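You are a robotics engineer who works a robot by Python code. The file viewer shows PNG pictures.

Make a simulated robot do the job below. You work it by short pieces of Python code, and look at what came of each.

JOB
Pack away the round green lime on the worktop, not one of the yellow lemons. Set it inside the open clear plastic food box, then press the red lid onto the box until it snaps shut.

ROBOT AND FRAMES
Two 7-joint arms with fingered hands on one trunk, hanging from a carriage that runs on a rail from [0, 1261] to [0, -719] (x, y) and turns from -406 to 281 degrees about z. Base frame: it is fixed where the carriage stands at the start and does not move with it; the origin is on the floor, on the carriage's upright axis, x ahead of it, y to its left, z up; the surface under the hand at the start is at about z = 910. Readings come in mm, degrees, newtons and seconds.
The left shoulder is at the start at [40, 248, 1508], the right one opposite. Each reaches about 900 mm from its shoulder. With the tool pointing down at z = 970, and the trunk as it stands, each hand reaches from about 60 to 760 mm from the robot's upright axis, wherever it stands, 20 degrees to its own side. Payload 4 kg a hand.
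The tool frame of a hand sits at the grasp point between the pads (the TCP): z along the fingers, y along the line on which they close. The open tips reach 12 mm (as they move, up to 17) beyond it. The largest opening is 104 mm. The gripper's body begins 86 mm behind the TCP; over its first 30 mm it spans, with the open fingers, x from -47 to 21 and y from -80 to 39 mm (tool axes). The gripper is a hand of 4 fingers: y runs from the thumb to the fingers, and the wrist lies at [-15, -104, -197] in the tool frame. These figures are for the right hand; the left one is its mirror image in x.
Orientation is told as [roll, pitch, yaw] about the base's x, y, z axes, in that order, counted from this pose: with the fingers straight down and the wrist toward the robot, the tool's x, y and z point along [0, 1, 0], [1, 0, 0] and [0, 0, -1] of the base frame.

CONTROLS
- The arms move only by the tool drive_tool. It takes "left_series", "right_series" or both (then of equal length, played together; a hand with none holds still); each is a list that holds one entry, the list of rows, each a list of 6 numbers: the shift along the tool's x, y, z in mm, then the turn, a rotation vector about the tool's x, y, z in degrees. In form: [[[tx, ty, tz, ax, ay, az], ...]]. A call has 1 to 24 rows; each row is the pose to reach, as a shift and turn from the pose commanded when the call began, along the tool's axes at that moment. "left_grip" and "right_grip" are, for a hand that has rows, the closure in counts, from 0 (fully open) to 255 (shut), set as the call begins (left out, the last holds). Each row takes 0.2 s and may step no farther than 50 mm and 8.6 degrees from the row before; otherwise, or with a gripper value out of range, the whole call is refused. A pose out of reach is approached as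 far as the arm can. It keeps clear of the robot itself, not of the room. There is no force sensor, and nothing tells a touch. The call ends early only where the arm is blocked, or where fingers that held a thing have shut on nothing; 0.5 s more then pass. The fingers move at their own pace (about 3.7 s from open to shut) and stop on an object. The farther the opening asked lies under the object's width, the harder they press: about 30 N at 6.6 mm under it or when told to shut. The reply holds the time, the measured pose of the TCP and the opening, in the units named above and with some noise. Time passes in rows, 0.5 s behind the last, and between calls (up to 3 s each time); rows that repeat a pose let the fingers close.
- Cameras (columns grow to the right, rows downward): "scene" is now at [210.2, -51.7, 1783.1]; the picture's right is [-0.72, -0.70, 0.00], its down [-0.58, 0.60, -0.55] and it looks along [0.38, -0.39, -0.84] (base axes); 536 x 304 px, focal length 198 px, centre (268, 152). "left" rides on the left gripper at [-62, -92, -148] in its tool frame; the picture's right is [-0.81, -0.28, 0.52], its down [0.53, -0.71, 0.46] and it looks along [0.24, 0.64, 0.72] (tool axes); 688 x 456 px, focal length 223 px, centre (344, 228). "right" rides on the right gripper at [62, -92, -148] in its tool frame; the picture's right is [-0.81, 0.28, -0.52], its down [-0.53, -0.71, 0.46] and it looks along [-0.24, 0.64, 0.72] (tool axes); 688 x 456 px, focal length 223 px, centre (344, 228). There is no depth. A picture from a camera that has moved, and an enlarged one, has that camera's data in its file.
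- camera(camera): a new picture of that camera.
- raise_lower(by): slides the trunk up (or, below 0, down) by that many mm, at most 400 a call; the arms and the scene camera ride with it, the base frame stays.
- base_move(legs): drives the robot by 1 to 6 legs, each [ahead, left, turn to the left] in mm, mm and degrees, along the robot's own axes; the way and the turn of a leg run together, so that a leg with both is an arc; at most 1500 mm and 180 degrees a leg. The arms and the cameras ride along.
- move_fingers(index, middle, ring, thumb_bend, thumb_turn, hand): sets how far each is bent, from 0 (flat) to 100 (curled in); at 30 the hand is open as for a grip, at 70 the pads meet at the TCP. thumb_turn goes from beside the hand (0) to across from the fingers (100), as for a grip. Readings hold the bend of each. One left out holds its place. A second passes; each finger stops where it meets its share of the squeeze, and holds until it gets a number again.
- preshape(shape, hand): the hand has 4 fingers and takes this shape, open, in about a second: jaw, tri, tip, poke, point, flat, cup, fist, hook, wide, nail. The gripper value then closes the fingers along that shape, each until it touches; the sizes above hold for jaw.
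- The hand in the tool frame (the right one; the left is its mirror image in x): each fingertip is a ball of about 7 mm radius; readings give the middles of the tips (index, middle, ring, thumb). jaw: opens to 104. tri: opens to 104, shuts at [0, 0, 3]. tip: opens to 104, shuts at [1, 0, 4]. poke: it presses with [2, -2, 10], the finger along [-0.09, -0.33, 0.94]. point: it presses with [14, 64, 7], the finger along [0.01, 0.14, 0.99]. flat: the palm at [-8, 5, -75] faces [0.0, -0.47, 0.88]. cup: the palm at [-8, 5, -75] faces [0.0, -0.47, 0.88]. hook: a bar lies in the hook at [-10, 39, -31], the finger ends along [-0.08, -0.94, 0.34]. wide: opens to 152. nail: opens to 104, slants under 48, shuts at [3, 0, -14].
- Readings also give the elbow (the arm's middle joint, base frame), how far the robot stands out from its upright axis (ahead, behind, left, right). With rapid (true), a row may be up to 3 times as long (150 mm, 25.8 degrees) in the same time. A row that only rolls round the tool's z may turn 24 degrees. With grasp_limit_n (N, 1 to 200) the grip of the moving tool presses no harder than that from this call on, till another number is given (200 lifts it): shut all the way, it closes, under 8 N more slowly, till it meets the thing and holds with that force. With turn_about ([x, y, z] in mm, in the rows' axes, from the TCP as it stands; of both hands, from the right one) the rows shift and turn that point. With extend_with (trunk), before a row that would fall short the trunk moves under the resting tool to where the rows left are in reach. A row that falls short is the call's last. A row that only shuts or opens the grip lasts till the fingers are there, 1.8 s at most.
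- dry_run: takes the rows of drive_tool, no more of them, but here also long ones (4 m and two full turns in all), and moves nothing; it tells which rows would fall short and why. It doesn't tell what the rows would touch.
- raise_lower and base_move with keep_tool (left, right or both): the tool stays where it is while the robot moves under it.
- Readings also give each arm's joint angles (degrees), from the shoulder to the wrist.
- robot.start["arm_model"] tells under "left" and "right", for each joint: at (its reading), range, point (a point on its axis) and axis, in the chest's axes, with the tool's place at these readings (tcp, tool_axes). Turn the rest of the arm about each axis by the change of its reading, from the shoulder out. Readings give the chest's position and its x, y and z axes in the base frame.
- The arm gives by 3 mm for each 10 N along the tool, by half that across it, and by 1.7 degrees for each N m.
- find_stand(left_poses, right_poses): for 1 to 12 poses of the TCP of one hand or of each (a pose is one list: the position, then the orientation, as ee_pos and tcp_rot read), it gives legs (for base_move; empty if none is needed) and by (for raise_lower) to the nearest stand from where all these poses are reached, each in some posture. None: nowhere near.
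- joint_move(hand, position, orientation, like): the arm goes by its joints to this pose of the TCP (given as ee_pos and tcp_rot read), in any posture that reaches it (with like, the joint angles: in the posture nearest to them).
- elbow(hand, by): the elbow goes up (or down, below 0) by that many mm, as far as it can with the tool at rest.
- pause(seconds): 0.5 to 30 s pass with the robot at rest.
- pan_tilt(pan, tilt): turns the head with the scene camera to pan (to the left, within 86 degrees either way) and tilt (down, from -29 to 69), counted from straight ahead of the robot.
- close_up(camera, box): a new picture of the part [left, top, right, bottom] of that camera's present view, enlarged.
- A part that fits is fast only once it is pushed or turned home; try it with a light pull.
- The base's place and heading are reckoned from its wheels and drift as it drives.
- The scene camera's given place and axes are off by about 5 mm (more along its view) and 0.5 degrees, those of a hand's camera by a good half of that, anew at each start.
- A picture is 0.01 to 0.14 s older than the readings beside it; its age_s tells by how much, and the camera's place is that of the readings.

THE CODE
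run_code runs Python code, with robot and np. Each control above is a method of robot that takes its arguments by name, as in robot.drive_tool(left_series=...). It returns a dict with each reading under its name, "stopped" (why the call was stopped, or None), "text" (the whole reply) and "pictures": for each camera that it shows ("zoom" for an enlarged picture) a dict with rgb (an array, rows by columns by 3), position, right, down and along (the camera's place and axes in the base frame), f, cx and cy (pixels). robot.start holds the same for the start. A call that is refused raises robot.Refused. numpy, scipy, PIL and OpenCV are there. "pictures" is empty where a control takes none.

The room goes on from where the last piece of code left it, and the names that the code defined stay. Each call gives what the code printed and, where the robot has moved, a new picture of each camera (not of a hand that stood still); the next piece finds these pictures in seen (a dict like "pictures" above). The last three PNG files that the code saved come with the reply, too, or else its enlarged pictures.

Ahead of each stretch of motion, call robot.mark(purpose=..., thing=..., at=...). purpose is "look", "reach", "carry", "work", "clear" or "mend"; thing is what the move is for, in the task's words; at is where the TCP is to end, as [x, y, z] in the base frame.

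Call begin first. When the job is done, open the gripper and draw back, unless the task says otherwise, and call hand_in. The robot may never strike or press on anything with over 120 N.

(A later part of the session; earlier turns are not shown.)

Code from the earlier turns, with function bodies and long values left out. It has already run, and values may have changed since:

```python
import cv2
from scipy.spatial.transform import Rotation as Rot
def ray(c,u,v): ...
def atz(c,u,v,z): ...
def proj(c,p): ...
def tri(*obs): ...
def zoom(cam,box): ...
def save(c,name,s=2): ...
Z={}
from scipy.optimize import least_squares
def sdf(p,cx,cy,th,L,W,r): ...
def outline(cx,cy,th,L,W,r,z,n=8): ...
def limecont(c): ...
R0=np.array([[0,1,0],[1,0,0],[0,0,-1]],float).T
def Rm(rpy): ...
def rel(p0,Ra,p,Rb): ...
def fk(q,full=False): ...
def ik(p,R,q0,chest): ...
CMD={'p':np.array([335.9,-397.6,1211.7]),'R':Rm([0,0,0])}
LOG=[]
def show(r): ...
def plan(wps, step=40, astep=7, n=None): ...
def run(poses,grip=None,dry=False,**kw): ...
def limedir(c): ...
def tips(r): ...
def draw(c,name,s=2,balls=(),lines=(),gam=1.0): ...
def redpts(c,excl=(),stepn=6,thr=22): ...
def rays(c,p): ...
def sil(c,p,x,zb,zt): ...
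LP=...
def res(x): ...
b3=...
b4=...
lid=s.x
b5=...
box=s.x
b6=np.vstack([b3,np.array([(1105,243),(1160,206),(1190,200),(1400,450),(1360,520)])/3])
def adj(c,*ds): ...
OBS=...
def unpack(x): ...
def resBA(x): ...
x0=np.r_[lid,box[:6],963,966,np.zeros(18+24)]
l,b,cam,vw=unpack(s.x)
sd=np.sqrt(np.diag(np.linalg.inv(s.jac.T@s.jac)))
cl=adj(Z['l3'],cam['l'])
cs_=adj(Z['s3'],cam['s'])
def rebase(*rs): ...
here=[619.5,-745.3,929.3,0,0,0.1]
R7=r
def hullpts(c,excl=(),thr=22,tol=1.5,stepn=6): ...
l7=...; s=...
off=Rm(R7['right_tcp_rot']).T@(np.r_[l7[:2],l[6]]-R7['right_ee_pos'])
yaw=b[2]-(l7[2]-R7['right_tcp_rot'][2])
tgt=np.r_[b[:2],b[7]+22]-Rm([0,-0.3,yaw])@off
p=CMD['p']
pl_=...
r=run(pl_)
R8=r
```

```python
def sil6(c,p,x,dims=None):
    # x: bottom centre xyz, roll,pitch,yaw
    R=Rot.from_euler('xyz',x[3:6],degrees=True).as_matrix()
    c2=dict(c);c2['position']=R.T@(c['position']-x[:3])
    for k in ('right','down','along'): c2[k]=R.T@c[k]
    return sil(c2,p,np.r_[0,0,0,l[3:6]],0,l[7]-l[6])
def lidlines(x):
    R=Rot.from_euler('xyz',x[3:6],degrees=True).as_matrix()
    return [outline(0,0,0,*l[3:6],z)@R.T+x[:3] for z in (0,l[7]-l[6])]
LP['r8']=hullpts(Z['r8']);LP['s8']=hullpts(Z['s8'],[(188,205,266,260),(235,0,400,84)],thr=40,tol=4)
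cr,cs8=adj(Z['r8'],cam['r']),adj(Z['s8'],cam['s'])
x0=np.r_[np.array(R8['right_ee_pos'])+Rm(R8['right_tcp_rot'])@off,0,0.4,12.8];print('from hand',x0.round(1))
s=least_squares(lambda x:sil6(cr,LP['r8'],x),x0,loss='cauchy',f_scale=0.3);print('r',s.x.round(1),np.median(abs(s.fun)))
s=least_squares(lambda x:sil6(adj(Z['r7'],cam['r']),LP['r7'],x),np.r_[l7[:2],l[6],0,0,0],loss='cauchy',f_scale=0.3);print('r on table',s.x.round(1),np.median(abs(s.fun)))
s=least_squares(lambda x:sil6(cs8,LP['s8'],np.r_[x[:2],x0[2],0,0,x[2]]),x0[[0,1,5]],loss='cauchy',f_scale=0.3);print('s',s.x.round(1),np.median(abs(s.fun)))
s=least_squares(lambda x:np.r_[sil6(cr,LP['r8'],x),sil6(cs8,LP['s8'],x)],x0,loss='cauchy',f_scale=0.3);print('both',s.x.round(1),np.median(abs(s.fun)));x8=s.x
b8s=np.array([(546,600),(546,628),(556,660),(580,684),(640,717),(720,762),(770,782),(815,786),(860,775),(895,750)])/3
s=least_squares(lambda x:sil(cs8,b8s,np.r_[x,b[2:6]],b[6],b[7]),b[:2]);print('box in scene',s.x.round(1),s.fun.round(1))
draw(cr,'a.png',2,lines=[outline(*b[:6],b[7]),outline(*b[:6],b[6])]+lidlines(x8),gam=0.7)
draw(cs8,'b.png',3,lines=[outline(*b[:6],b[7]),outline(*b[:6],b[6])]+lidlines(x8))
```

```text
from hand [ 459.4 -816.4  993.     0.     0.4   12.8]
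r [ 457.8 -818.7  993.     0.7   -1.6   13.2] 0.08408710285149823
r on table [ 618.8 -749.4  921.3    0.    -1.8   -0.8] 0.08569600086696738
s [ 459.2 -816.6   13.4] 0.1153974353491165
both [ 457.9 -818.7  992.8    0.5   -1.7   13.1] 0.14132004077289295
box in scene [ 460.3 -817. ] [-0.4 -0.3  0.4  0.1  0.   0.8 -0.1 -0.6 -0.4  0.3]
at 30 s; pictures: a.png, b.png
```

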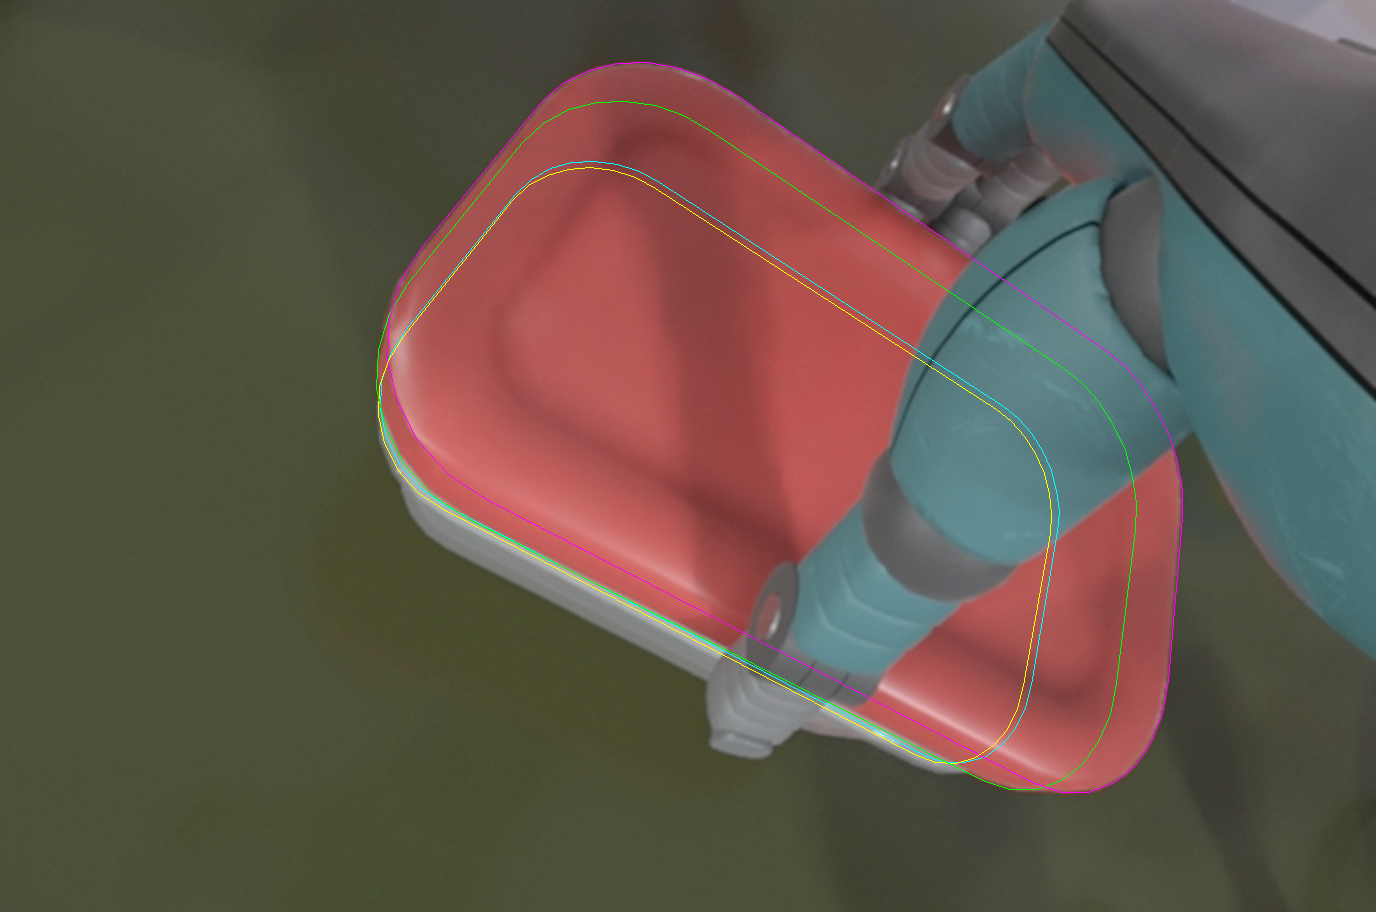

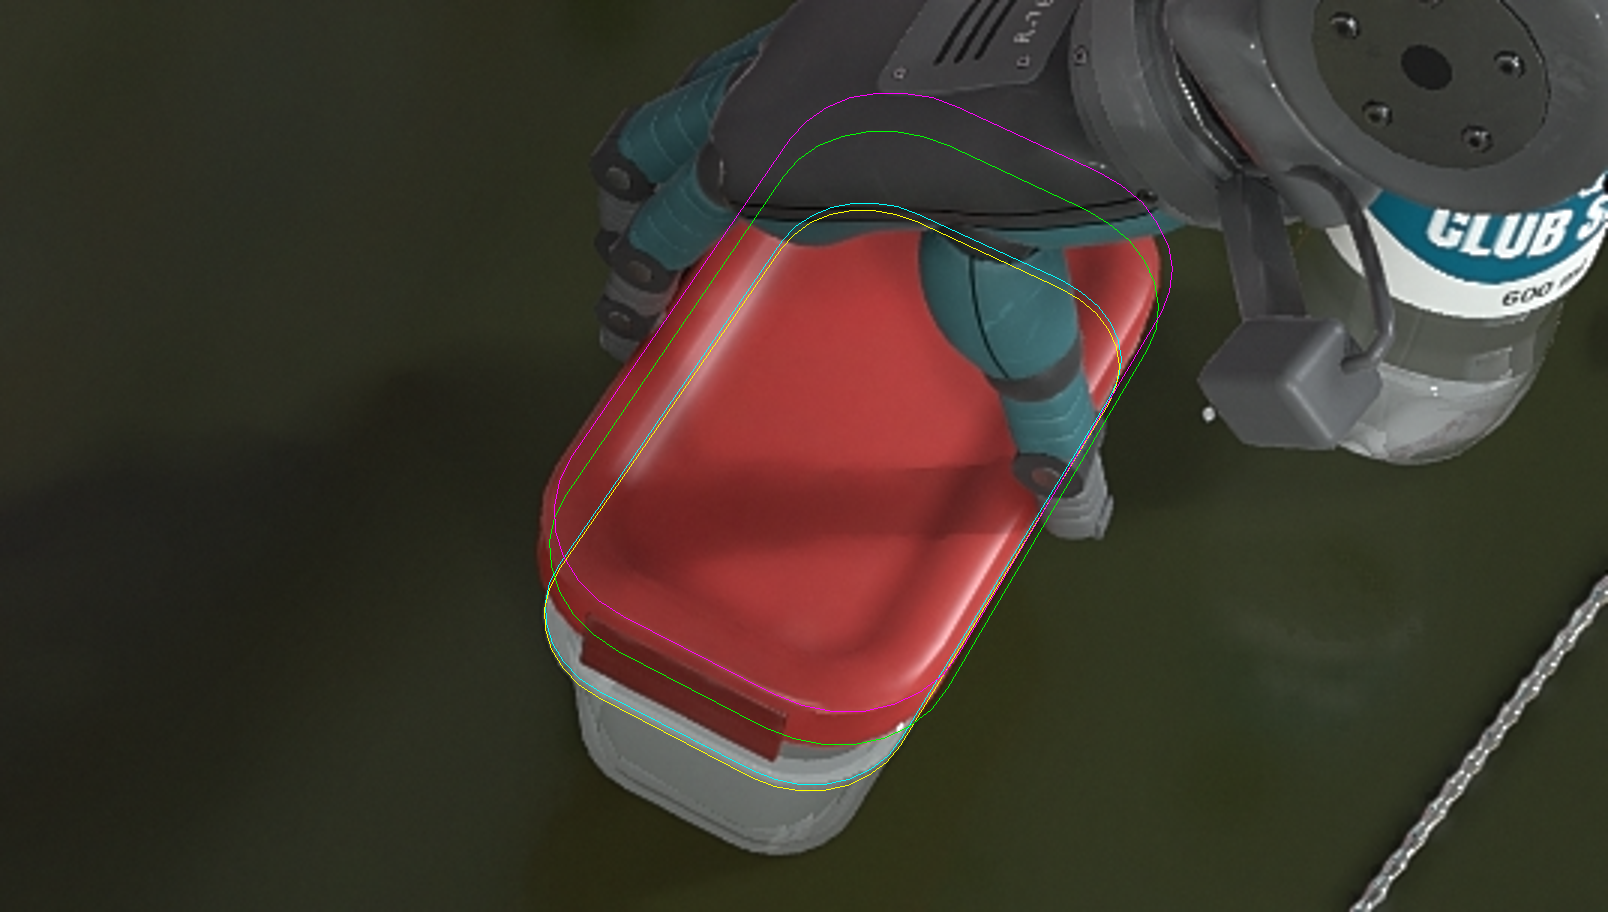

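```python
for k,cn in (('r3','r'),('r6','r'),('r7','r'),('l3','l'),('l7','l')):
    s=least_squares(lambda x:sil6(adj(Z[k],cam[cn]),LP[k],x),np.r_[l[:2],l[6],0,0,0],loss='cauchy',f_scale=0.3);print(k,s.x.round(1),np.median(abs(s.fun)).round(2))
s=least_squares(lambda x:np.r_[sil6(adj(Z['r7'],cam['r']),LP['r7'],x),sil6(adj(Z['l7'],cam['l']),LP['l7'],x)],np.r_[l[:2],l[6],0,0,0],loss='soft_l1',f_scale=0.3);print(s.x.round(1))
Z['r8a']=zoom('right',[205,255,325,335]);Z['r8b']=zoom('right',[295,305,415,385])
for k in ('r8a','r8b'): draw(adj(Z[k],cam['r']),k+'.png',2,lines=[outline(*b[:6],b[7]),outline(*b[:6],b[6])],gam=0.7)
```

```text
r3 [ 619.4 -750.1  920.7    0.1   -0.2   -0. ] 0.04
r6 [ 619.1 -749.5  920.7   -0.1   -0.     0. ] 0.05
r7 [ 618.8 -749.4  921.3    0.    -1.8   -0.8] 0.09
l3 [ 619.2 -749.6  920.7   -0.1    0.1   -0. ] 0.07
l7 [ 618.5 -750.3  920.4   -0.3   -1.7   -0.8] 0.08
[ 618.4 -749.5  921.1   -0.1   -1.7   -0.9]
at 30 s; pictures: r8a.png, r8b.png
```

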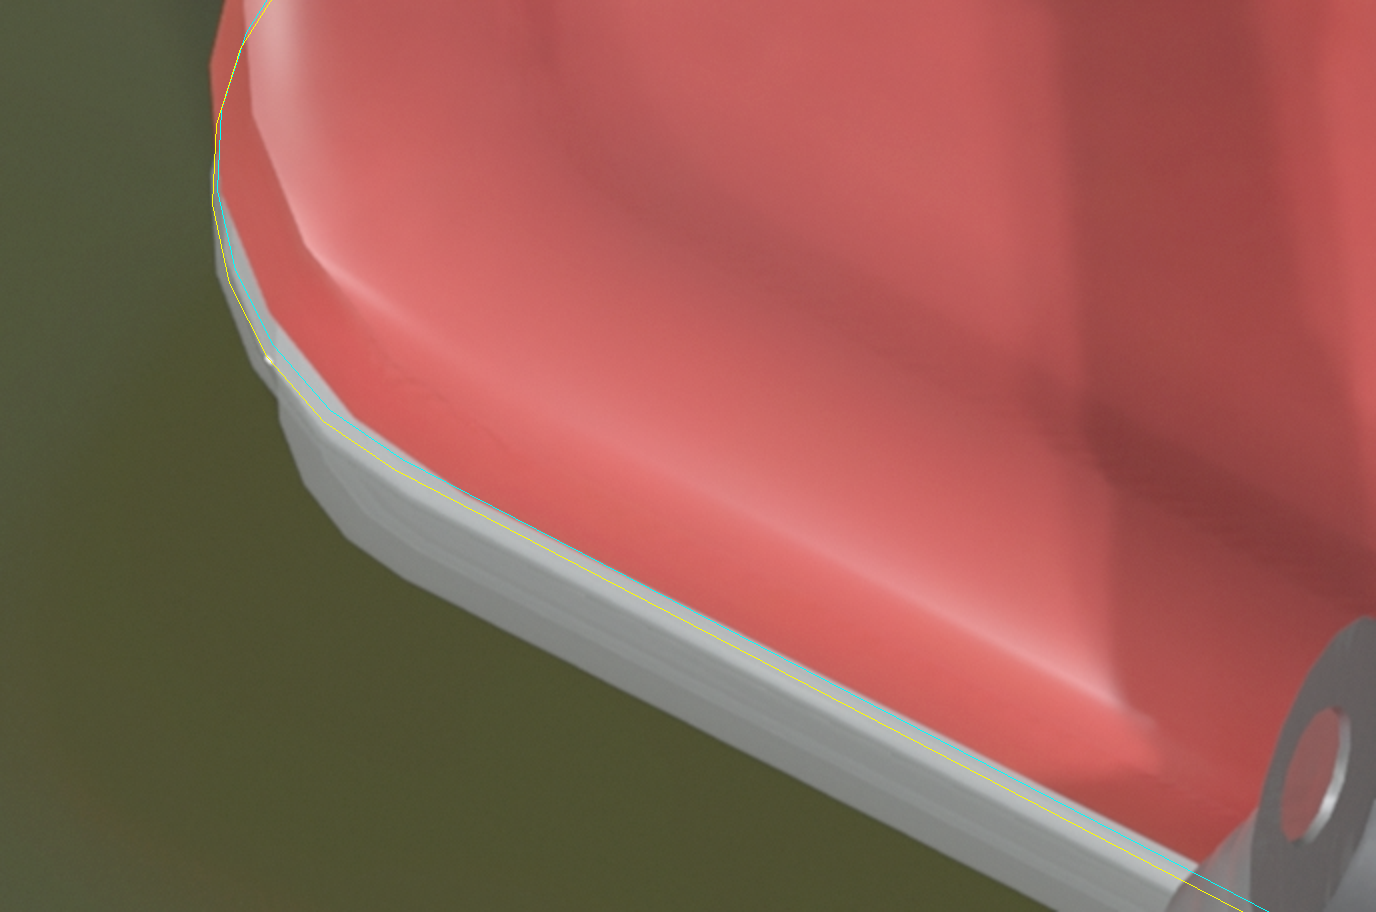

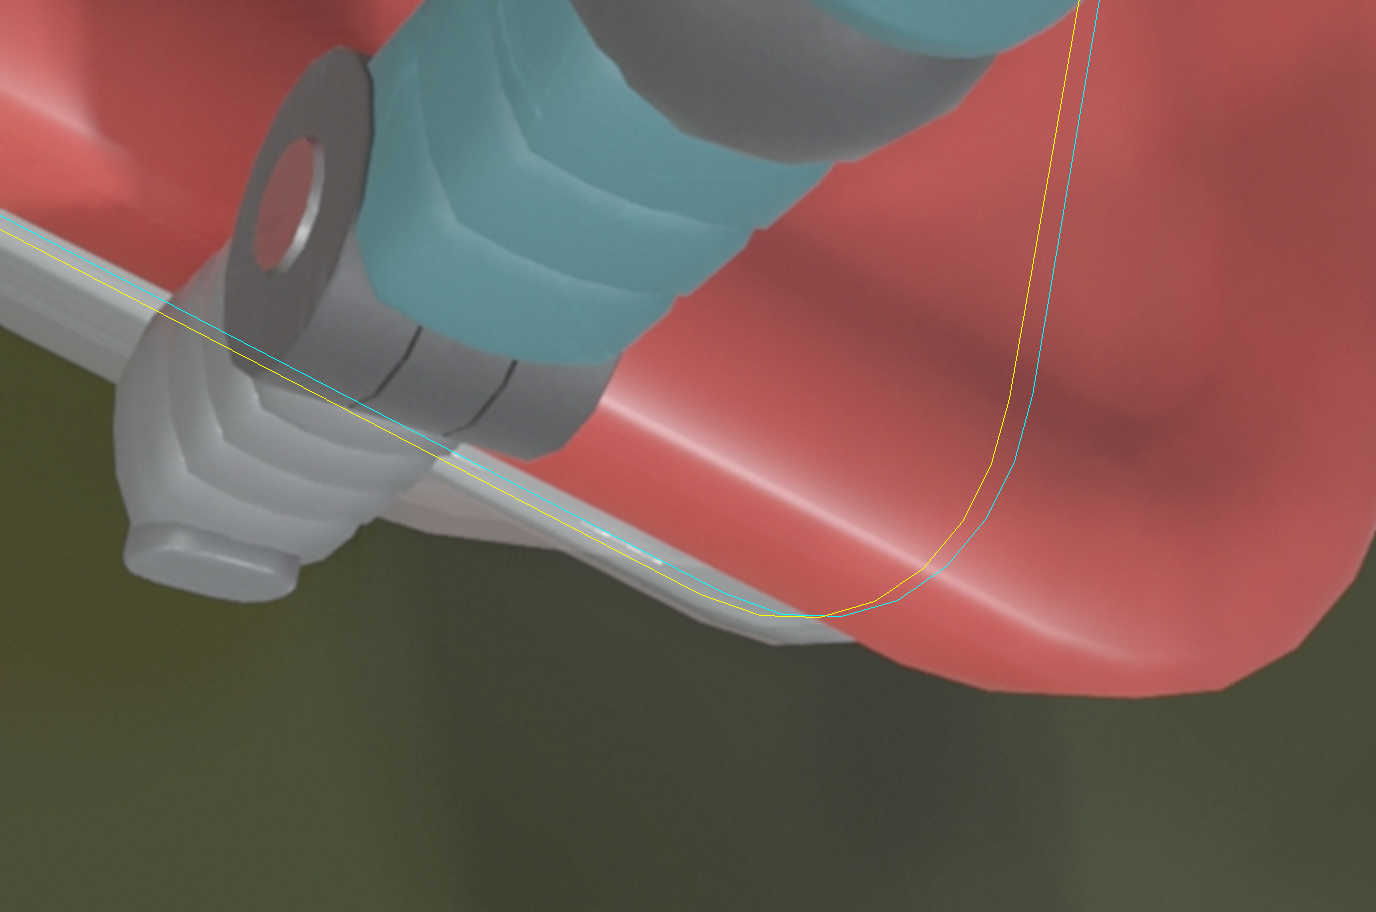

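```python
pa_=np.array([(211,185),(216,272),(251,362),(277,397)])/2;pb_=np.array([(565,551),(630,585),(700,622),(775,645),(850,642)])/2
for zb in (b[6],b[6]-2):
    s=least_squares(lambda x:np.r_[sil(adj(Z['r8a'],cam['r']),pa_,np.r_[x,b[3:6]],zb,b[7]),sil(adj(Z['r8b'],cam['r']),pb_,np.r_[x,b[3:6]],zb,b[7])],b[:3]);print('box in hand view',s.x.round(1),s.fun.round(1))
s=least_squares(lambda x:sil6(cs8,LP['s8'],np.r_[x[:2],993,0.6,-1.6,x[2]]),x0[[0,1,5]],loss='cauchy',f_scale=0.3);print('lid in scene',s.x.round(1),np.median(abs(s.fun)))
s=least_squares(lambda x:sil(adj(Z['s3'],cam['s']),b6,np.r_[x,b[3:6]],b[6],b[7]),b[:3]);print('box in scene',s.x.round(1),s.fun.round(1))
print(Z['s3']['position'],Z['s8']['position'],Z['s3']['along'],Z['s8']['along'])
```

```text
box in hand view [ 458.3 -817.8   12.2] [-0.1  0.   0.1 -0.   0.   0.   0.1 -0.  -0.1]
box in hand view [ 458.7 -818.    12.2] [ 0.1  0.1  0.  -0.1 -0.1 -0.1 -0.1  0.2  0.1]
lid in scene [ 459.3 -816.5   13.4] 0.11169622085852282
box in scene [ 459.6 -816.8   12.1] [-0.1  0.1  0.2 -0.2 -0.1  0.2  0.2  0.3  0.4 -0.9 -0.4  0.2  0.3  0.3
 -0.2 -0.4  0.4 -0.5  0.1]
[ 209.5 -403.2 1673.1] [ 209.5 -403.6 1673.6] [ 0.3798 -0.3939 -0.837 ] [ 0.3798 -0.3937 -0.8371]
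at 30 s; pictures: none, as the robot has not moved
```

```python
rebase(R8)
Rl=Rot.from_euler('xyz',[0.6,-1.6,13.3],degrees=True).as_matrix();Rt=Rot.from_euler('xyz',[0,0,12.2],degrees=True).as_matrix()
dR=Rt@Rl.T;pc=np.array([459.0,-817.0,993.0])
def handpose(z,dx=0.7,dy=0.3):
    p=np.array([pc[0]+dx,pc[1]+dy,z])+dR@(np.array(R8['right_ee_pos'])-pc)
    return np.r_[p,Rot.from_matrix(dR@Rm(R8['right_tcp_rot'])@R0.T).as_euler('xyz',degrees=True)]
ps=[handpose(z) for z in (987,980,974,969,965,962)];print(np.round(ps,1))
robot.mark(purpose='carry',thing='red lid',at=[float(v) for v in ps[-1][:3]])
r=run(ps);R9=r
def look(n,x0,hull=True):
    Z['r'+n]=zoom('right',[130,170,470,396]);Z['s'+n]=zoom('scene',[247,124,337,175])
    c=adj(Z['r'+n],cam['r']);p=hullpts(c);LP['r'+n]=p
    s=least_squares(lambda x:sil6(c,p,x),x0,loss='soft_l1',f_scale=0.3)
    s=least_squares(lambda x:sil6(c,p,x),s.x,loss='cauchy',f_scale=0.3);print('lid by hand cam',s.x.round(1),np.median(abs(s.fun)).round(2))
    draw(Z['r'+n],'a.png',2,gam=0.7);draw(Z['s'+n],'b.png',3);return s.x
x9=look('9',np.r_[459,-817,962,0,0,12.2])
```

```text
[[ 461.  -813.5  997.2   -0.6    1.7   12.6]
 [ 461.  -813.5  990.2   -0.6    1.7   12.6]
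 [ 461.  -813.5  984.2   -0.6    1.7   12.6]
 [ 461.  -813.5  979.2   -0.6    1.7   12.6]
 [ 461.  -813.5  975.2   -0.6    1.7   12.6]
 [ 461.  -813.5  972.2   -0.6    1.7   12.6]]
{'stopped': None, 'clock': 31.9, 'right_ee_pos': [462.3, -813.4, 977.3], 'right_tcp_rot': [-0.6, 2.1, 12.5], 'right_grip_width': 96.5, 'right_bend': [37.0, 37.0, 37.0, 29.0, 98.0], 'right_fingertips': [[5.9, 49.8, 3.8], [-11.2, 50.7, 4.2], [-27.3, 50.7, 1.1], [0.1, -59.1, 2.4]], 'right_joint angles': [-15.0, 54.7, 5.9, 103.2, 57.6, -52.7, -6.7], 'chest position': [-0.7, -352.3, 1397.8], 'robot x, y, heading': [-1.5, -348.6, -0.1]}
lid by hand cam [ 460.5 -817.2  968.4    0.5    2.5   11.8] 0.08
at 32 s; pictures: scene, right, a.png, b.png
```

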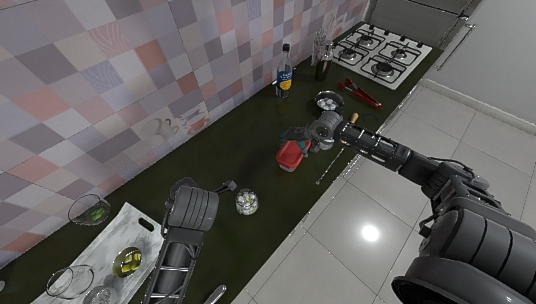

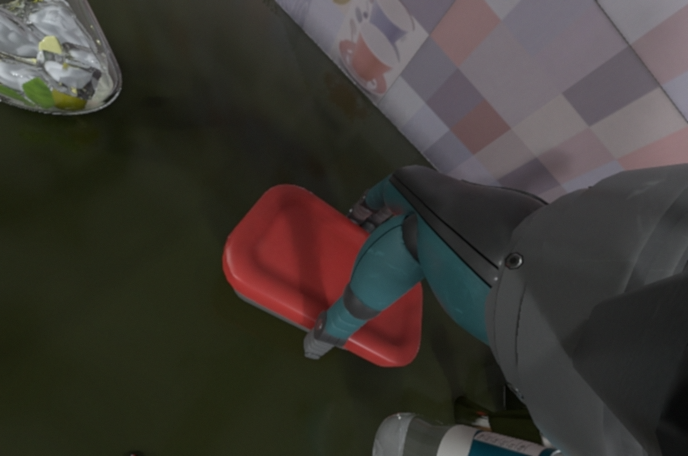

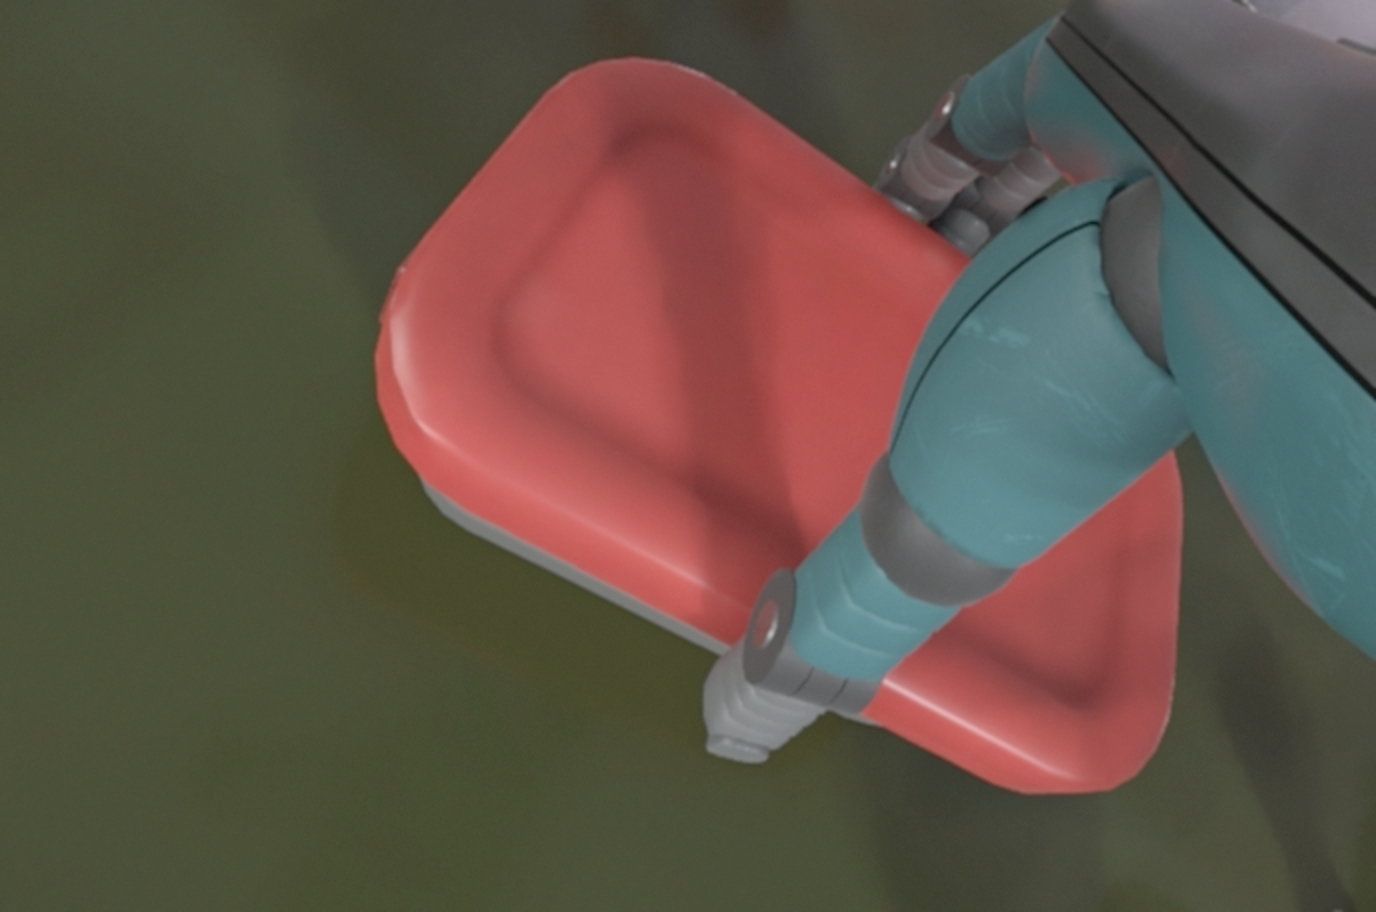

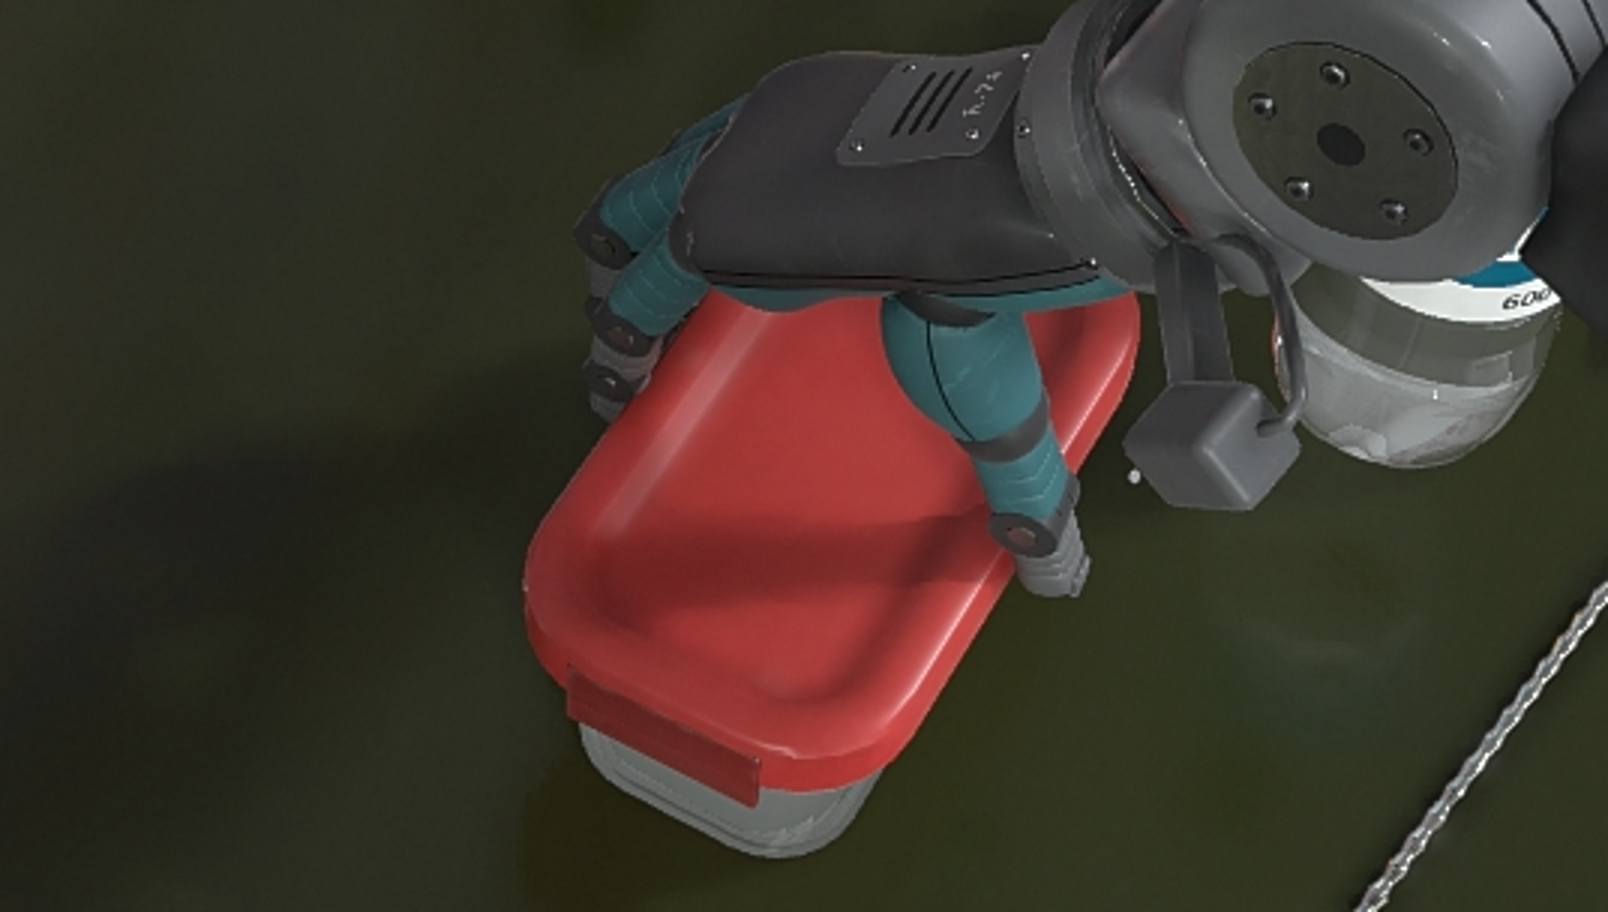

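```python
cs9=adj(Z['s9'],cam['s'])
LP['s9']=hullpts(Z['s9'],[(184,222,258,275),(228,0,400,104)],thr=40,tol=4)
s=least_squares(lambda x:sil6(cs9,LP['s9'],np.r_[x[:2],x9[2:5],x[2]]),x9[[0,1,5]],loss='cauchy',f_scale=0.3);print('lid in scene',s.x.round(1),np.median(abs(s.fun)))
print(Z['s8']['position'],Z['s9']['position'],Z['s8']['along'],Z['s9']['along'])
# picture shift of fixed things between the two scene views
def shift(A,B,box_):
    l_,t,r_,b_=box_;a=cv2.cvtColor(A['rgb'].astype(np.uint8),cv2.COLOR_RGB2GRAY).astype(np.float32);bb_=cv2.cvtColor(B['rgb'].astype(np.uint8),cv2.COLOR_RGB2GRAY).astype(np.float32)
    W=np.array([[1,0,l_],[0,1,t]],np.float32)
    cc,W=cv2.findTransformECC(a[t:b_,l_:r_],bb_,W,cv2.MOTION_TRANSLATION);return (W[:,2]-[l_,t]).round(2),round(cc,3)
print('spoon',shift(Z['s8'],Z['s9'],(450,210,525,295)),'box foot',shift(Z['s8'],Z['s9'],(225,272,290,295)),'bottle',shift(Z['s8'],Z['s9'],(465,115,525,165)))
Z['r9a']=zoom('right',[205,255,325,335]);Z['r9b']=zoom('right',[295,305,415,385])
for k in ('r9a','r9b'): draw(adj(Z[k],cam['r']),k+'.png',2,lines=[outline(458.4,-817.9,12.2,*b[3:6],b[7])]+lidlines(x9),gam=0.7)
```

```text
lid in scene [ 460.9 -816.8   11.9] 0.12839392803223149
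[ 209.5 -403.6 1673.6] [ 209.7 -403.8 1673.8] [ 0.3798 -0.3937 -0.8371] [ 0.3802 -0.3941 -0.8367]
spoon (array([0.09, 1.45]), 0.982) box foot (array([-0.14,  1.1 ]), 0.999) bottle (array([0.14, 1.44]), 0.999)
at 32 s; pictures: r9a.png, r9b.png
```

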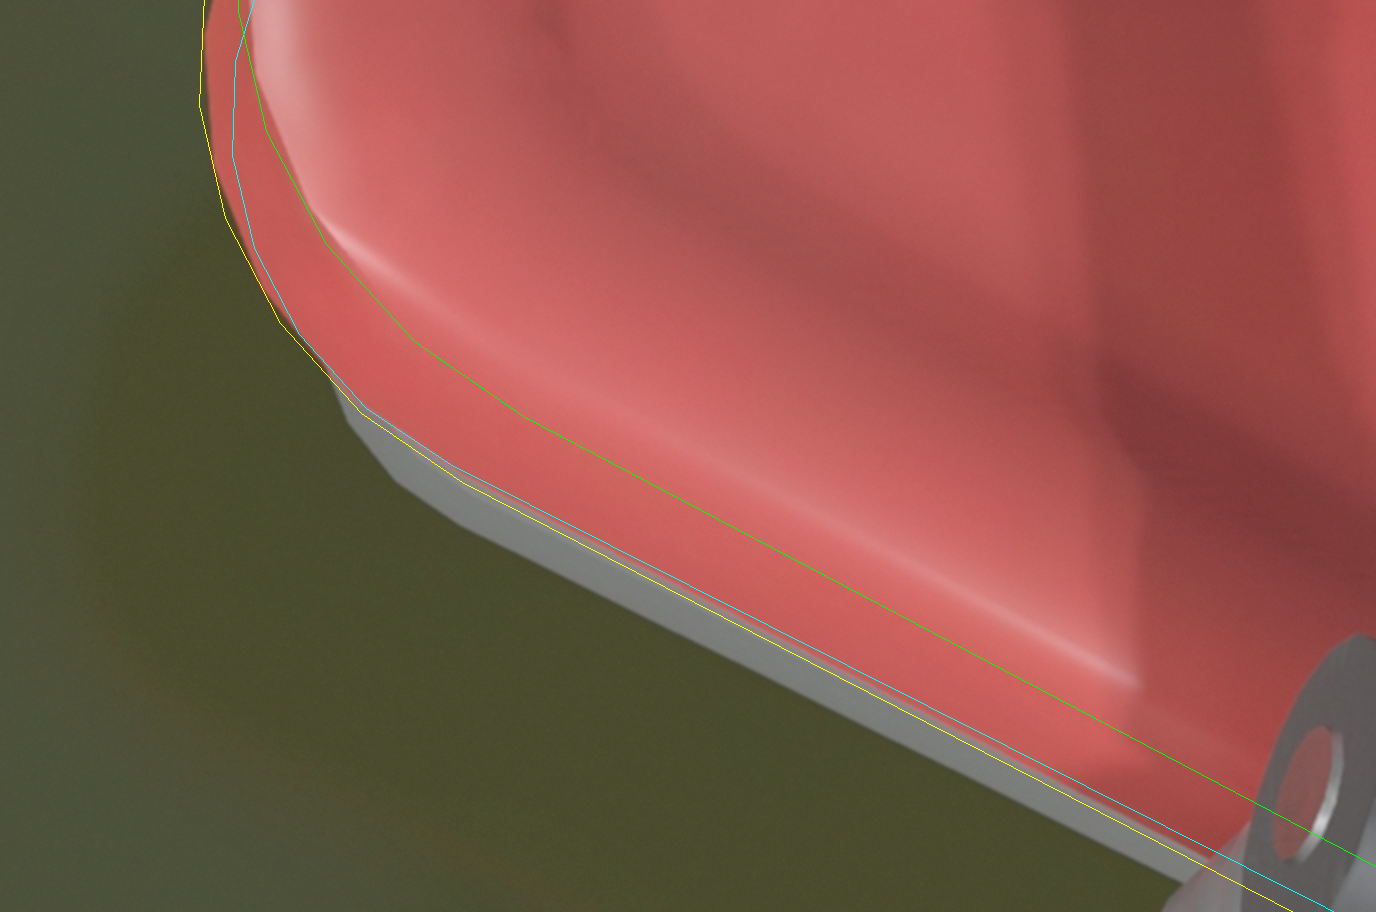

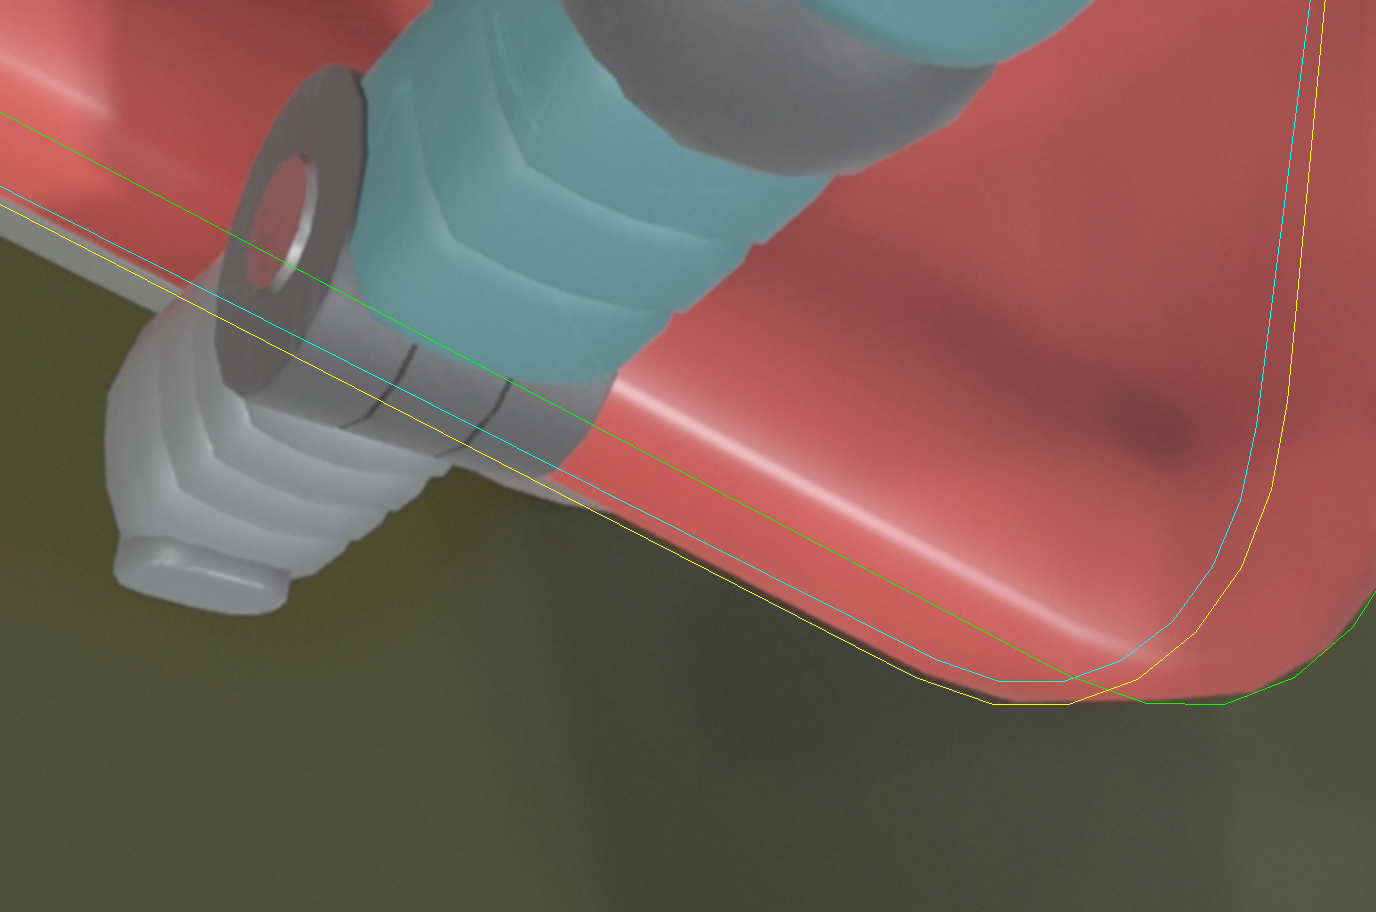

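```python
robot.mark(purpose='mend',thing='red lid',at=[459.6,-814,980])
r=run([[460.8,-813.5,977,-0.6,1.5,12.6],[460.3,-813.7,980,-0.7,1.1,12.8],[459.6,-814,980,-0.8,0.9,12.9]]);R10=r
x10=look('10',x9)
cs10=adj(Z['s10'],cam['s'])
LP['s10']=hullpts(Z['s10'],[(184,218,260,275),(228,0,400,104)],thr=40,tol=4)
s=least_squares(lambda x:sil6(cs10,LP['s10'],np.r_[x[:2],x10[2:5],x[2]]),x10[[0,1,5]],loss='cauchy',f_scale=0.3);print('lid in scene',s.x.round(1),np.median(abs(s.fun)))
print(Z['s10']['position'],Z['s10']['along'])
print('spoon',shift(Z['s8'],Z['s10'],(450,210,525,295)),'box foot',shift(Z['s8'],Z['s10'],(225,272,290,295)),'bottle',shift(Z['s8'],Z['s10'],(465,115,525,165)))
```

```text
{'stopped': None, 'clock': 32.8, 'right_ee_pos': [462.9, -813.0, 982.1], 'right_tcp_rot': [-0.7, 0.7, 12.7], 'right_grip_width': 92.4, 'right_bend': [37.0, 37.0, 37.0, 19.0, 98.0], 'right_fingertips': [[5.9, 49.8, 3.8], [-11.4, 49.8, 3.8], [-27.3, 50.7, 1.1], [0.1, -59.1, 2.4]], 'right_joint angles': [-16.7, 54.6, 7.5, 104.2, 57.7, -51.5, -7.1], 'chest position': [-0.7, -352.1, 1397.6], 'robot x, y, heading': [-1.5, -348.7, -0.1]}
lid by hand cam [ 458.8 -817.   969.9    0.1   -0.3   11.8] 0.07
lid in scene [ 460.3 -816.8   11.9] 0.11761496836126639
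[ 209.7 -403.7 1673.6] [ 0.3802 -0.3938 -0.8369]
spoon (array([0.5 , 1.05]), 0.981) box foot (array([0.47, 0.67]), 0.995) bottle (array([0.52, 0.97]), 1.0)
at 33 s; pictures: scene, right, a.png, b.png
```

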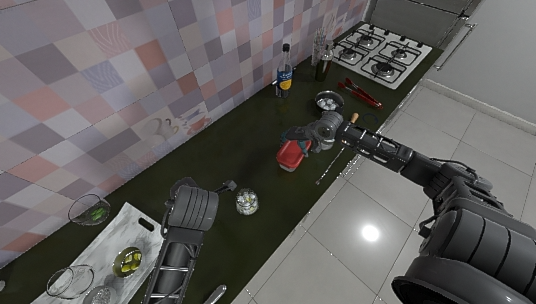

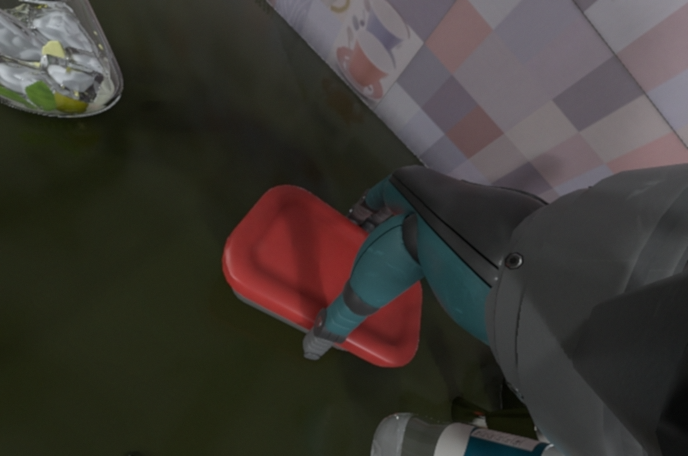

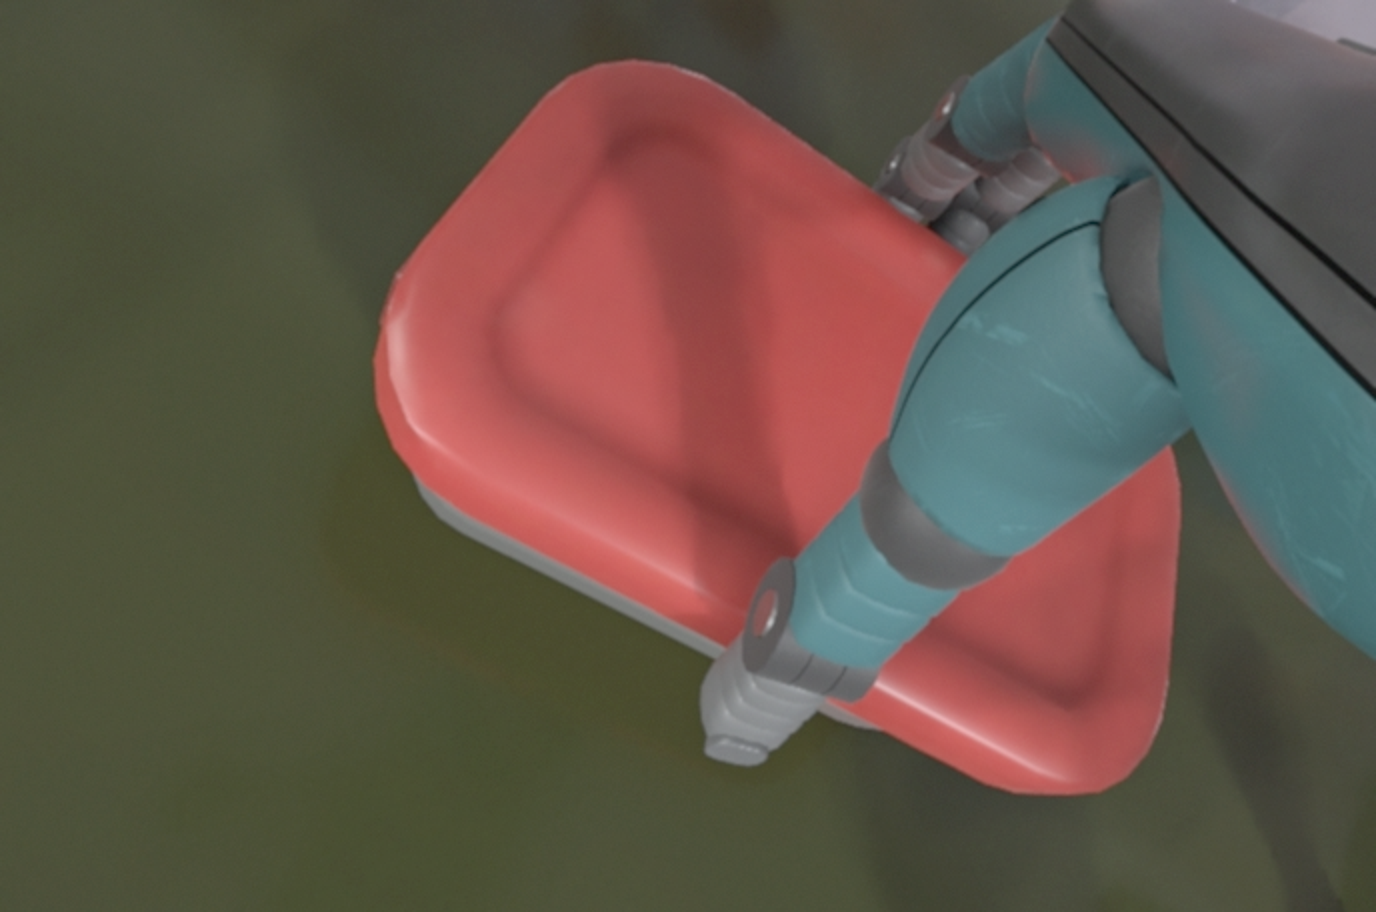

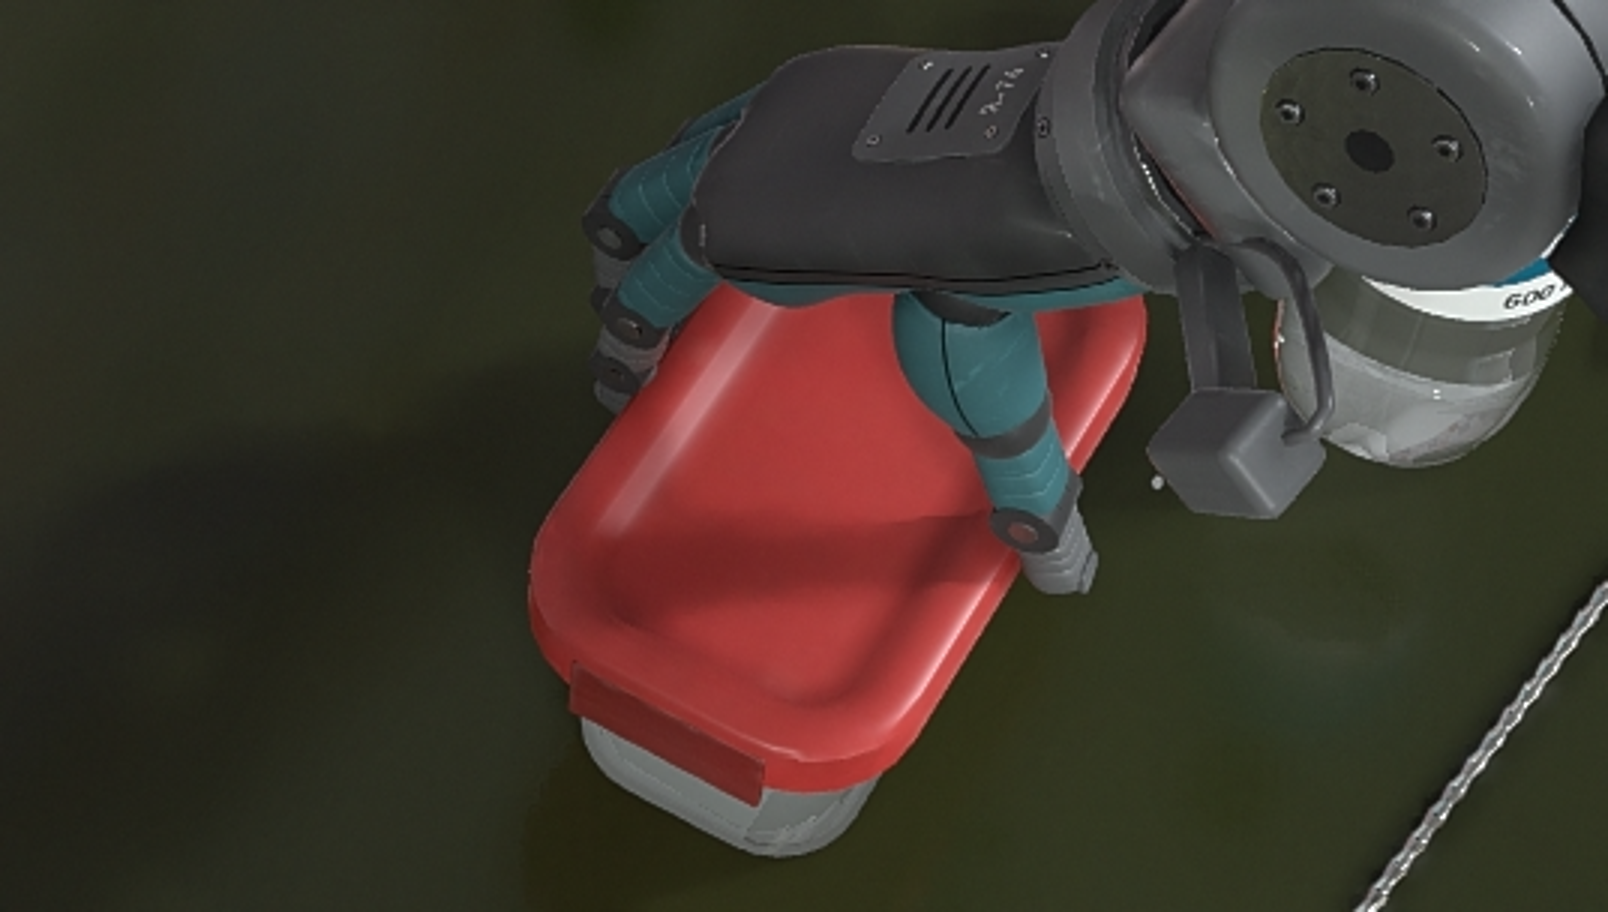

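```python
robot.mark(purpose='carry',thing='red lid',at=[461,-813.5,974])
r=run([[459.6,-814,978.5,-0.8,2.4,13.1],[457.7,-814.4,978.3,-0.8,2.4,13.1],[457.6,-814.4,976.5,-0.8,1.5,13.1],[457.8,-814.4,974,-0.8,1.2,13.1],[458,-814.4,972,-0.8,1.2,13.1]]);R11=r
def look2(n,x0):
    x=look(n,x0);c=adj(Z['s'+n],cam['s'])
    p=hullpts(c,[(184,218,260,285),(228,0,400,112)],thr=40,tol=4)
    s=least_squares(lambda y:sil6(c,p,np.r_[y[:2],x[2:5],y[2]]),x[[0,1,5]],loss='cauchy',f_scale=0.3);print('lid in scene',s.x.round(1),np.median(abs(s.fun)))
    print('spoon',shift(Z['s8'],c,(450,210,525,295)),'box foot',shift(Z['s8'],c,(225,277,290,295)))
    return x
x11=look2('11',x10)
```

```text
{'stopped': None, 'clock': 34.1, 'right_ee_pos': [460.4, -814.0, 976.9], 'right_tcp_rot': [-0.9, 1.4, 12.9], 'right_grip_width': 91.3, 'right_bend': [37.0, 37.0, 37.0, 17.0, 98.0], 'right_fingertips': [[5.9, 49.8, 3.8], [-11.4, 49.8, 3.8], [-27.0, 50.6, 0.7], [0.7, -57.5, 1.8]], 'right_joint angles': [-16.3, 54.6, 6.8, 103.6, 57.6, -51.6, -7.3], 'chest position': [-0.6, -352.3, 1397.7], 'robot x, y, heading': [-1.5, -348.7, -0.1]}
lid by hand cam [ 458.1 -817.2  962.8    0.1   -4.1   11.8] 0.07
lid in scene [ 458.9 -817.2   11.9] 0.11218434815373968
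spoon (array([0.29, 1.65]), 0.989) box foot (array([-0.08,  0.48]), 0.995)
at 34 s; pictures: scene, right, a.png, b.png
```

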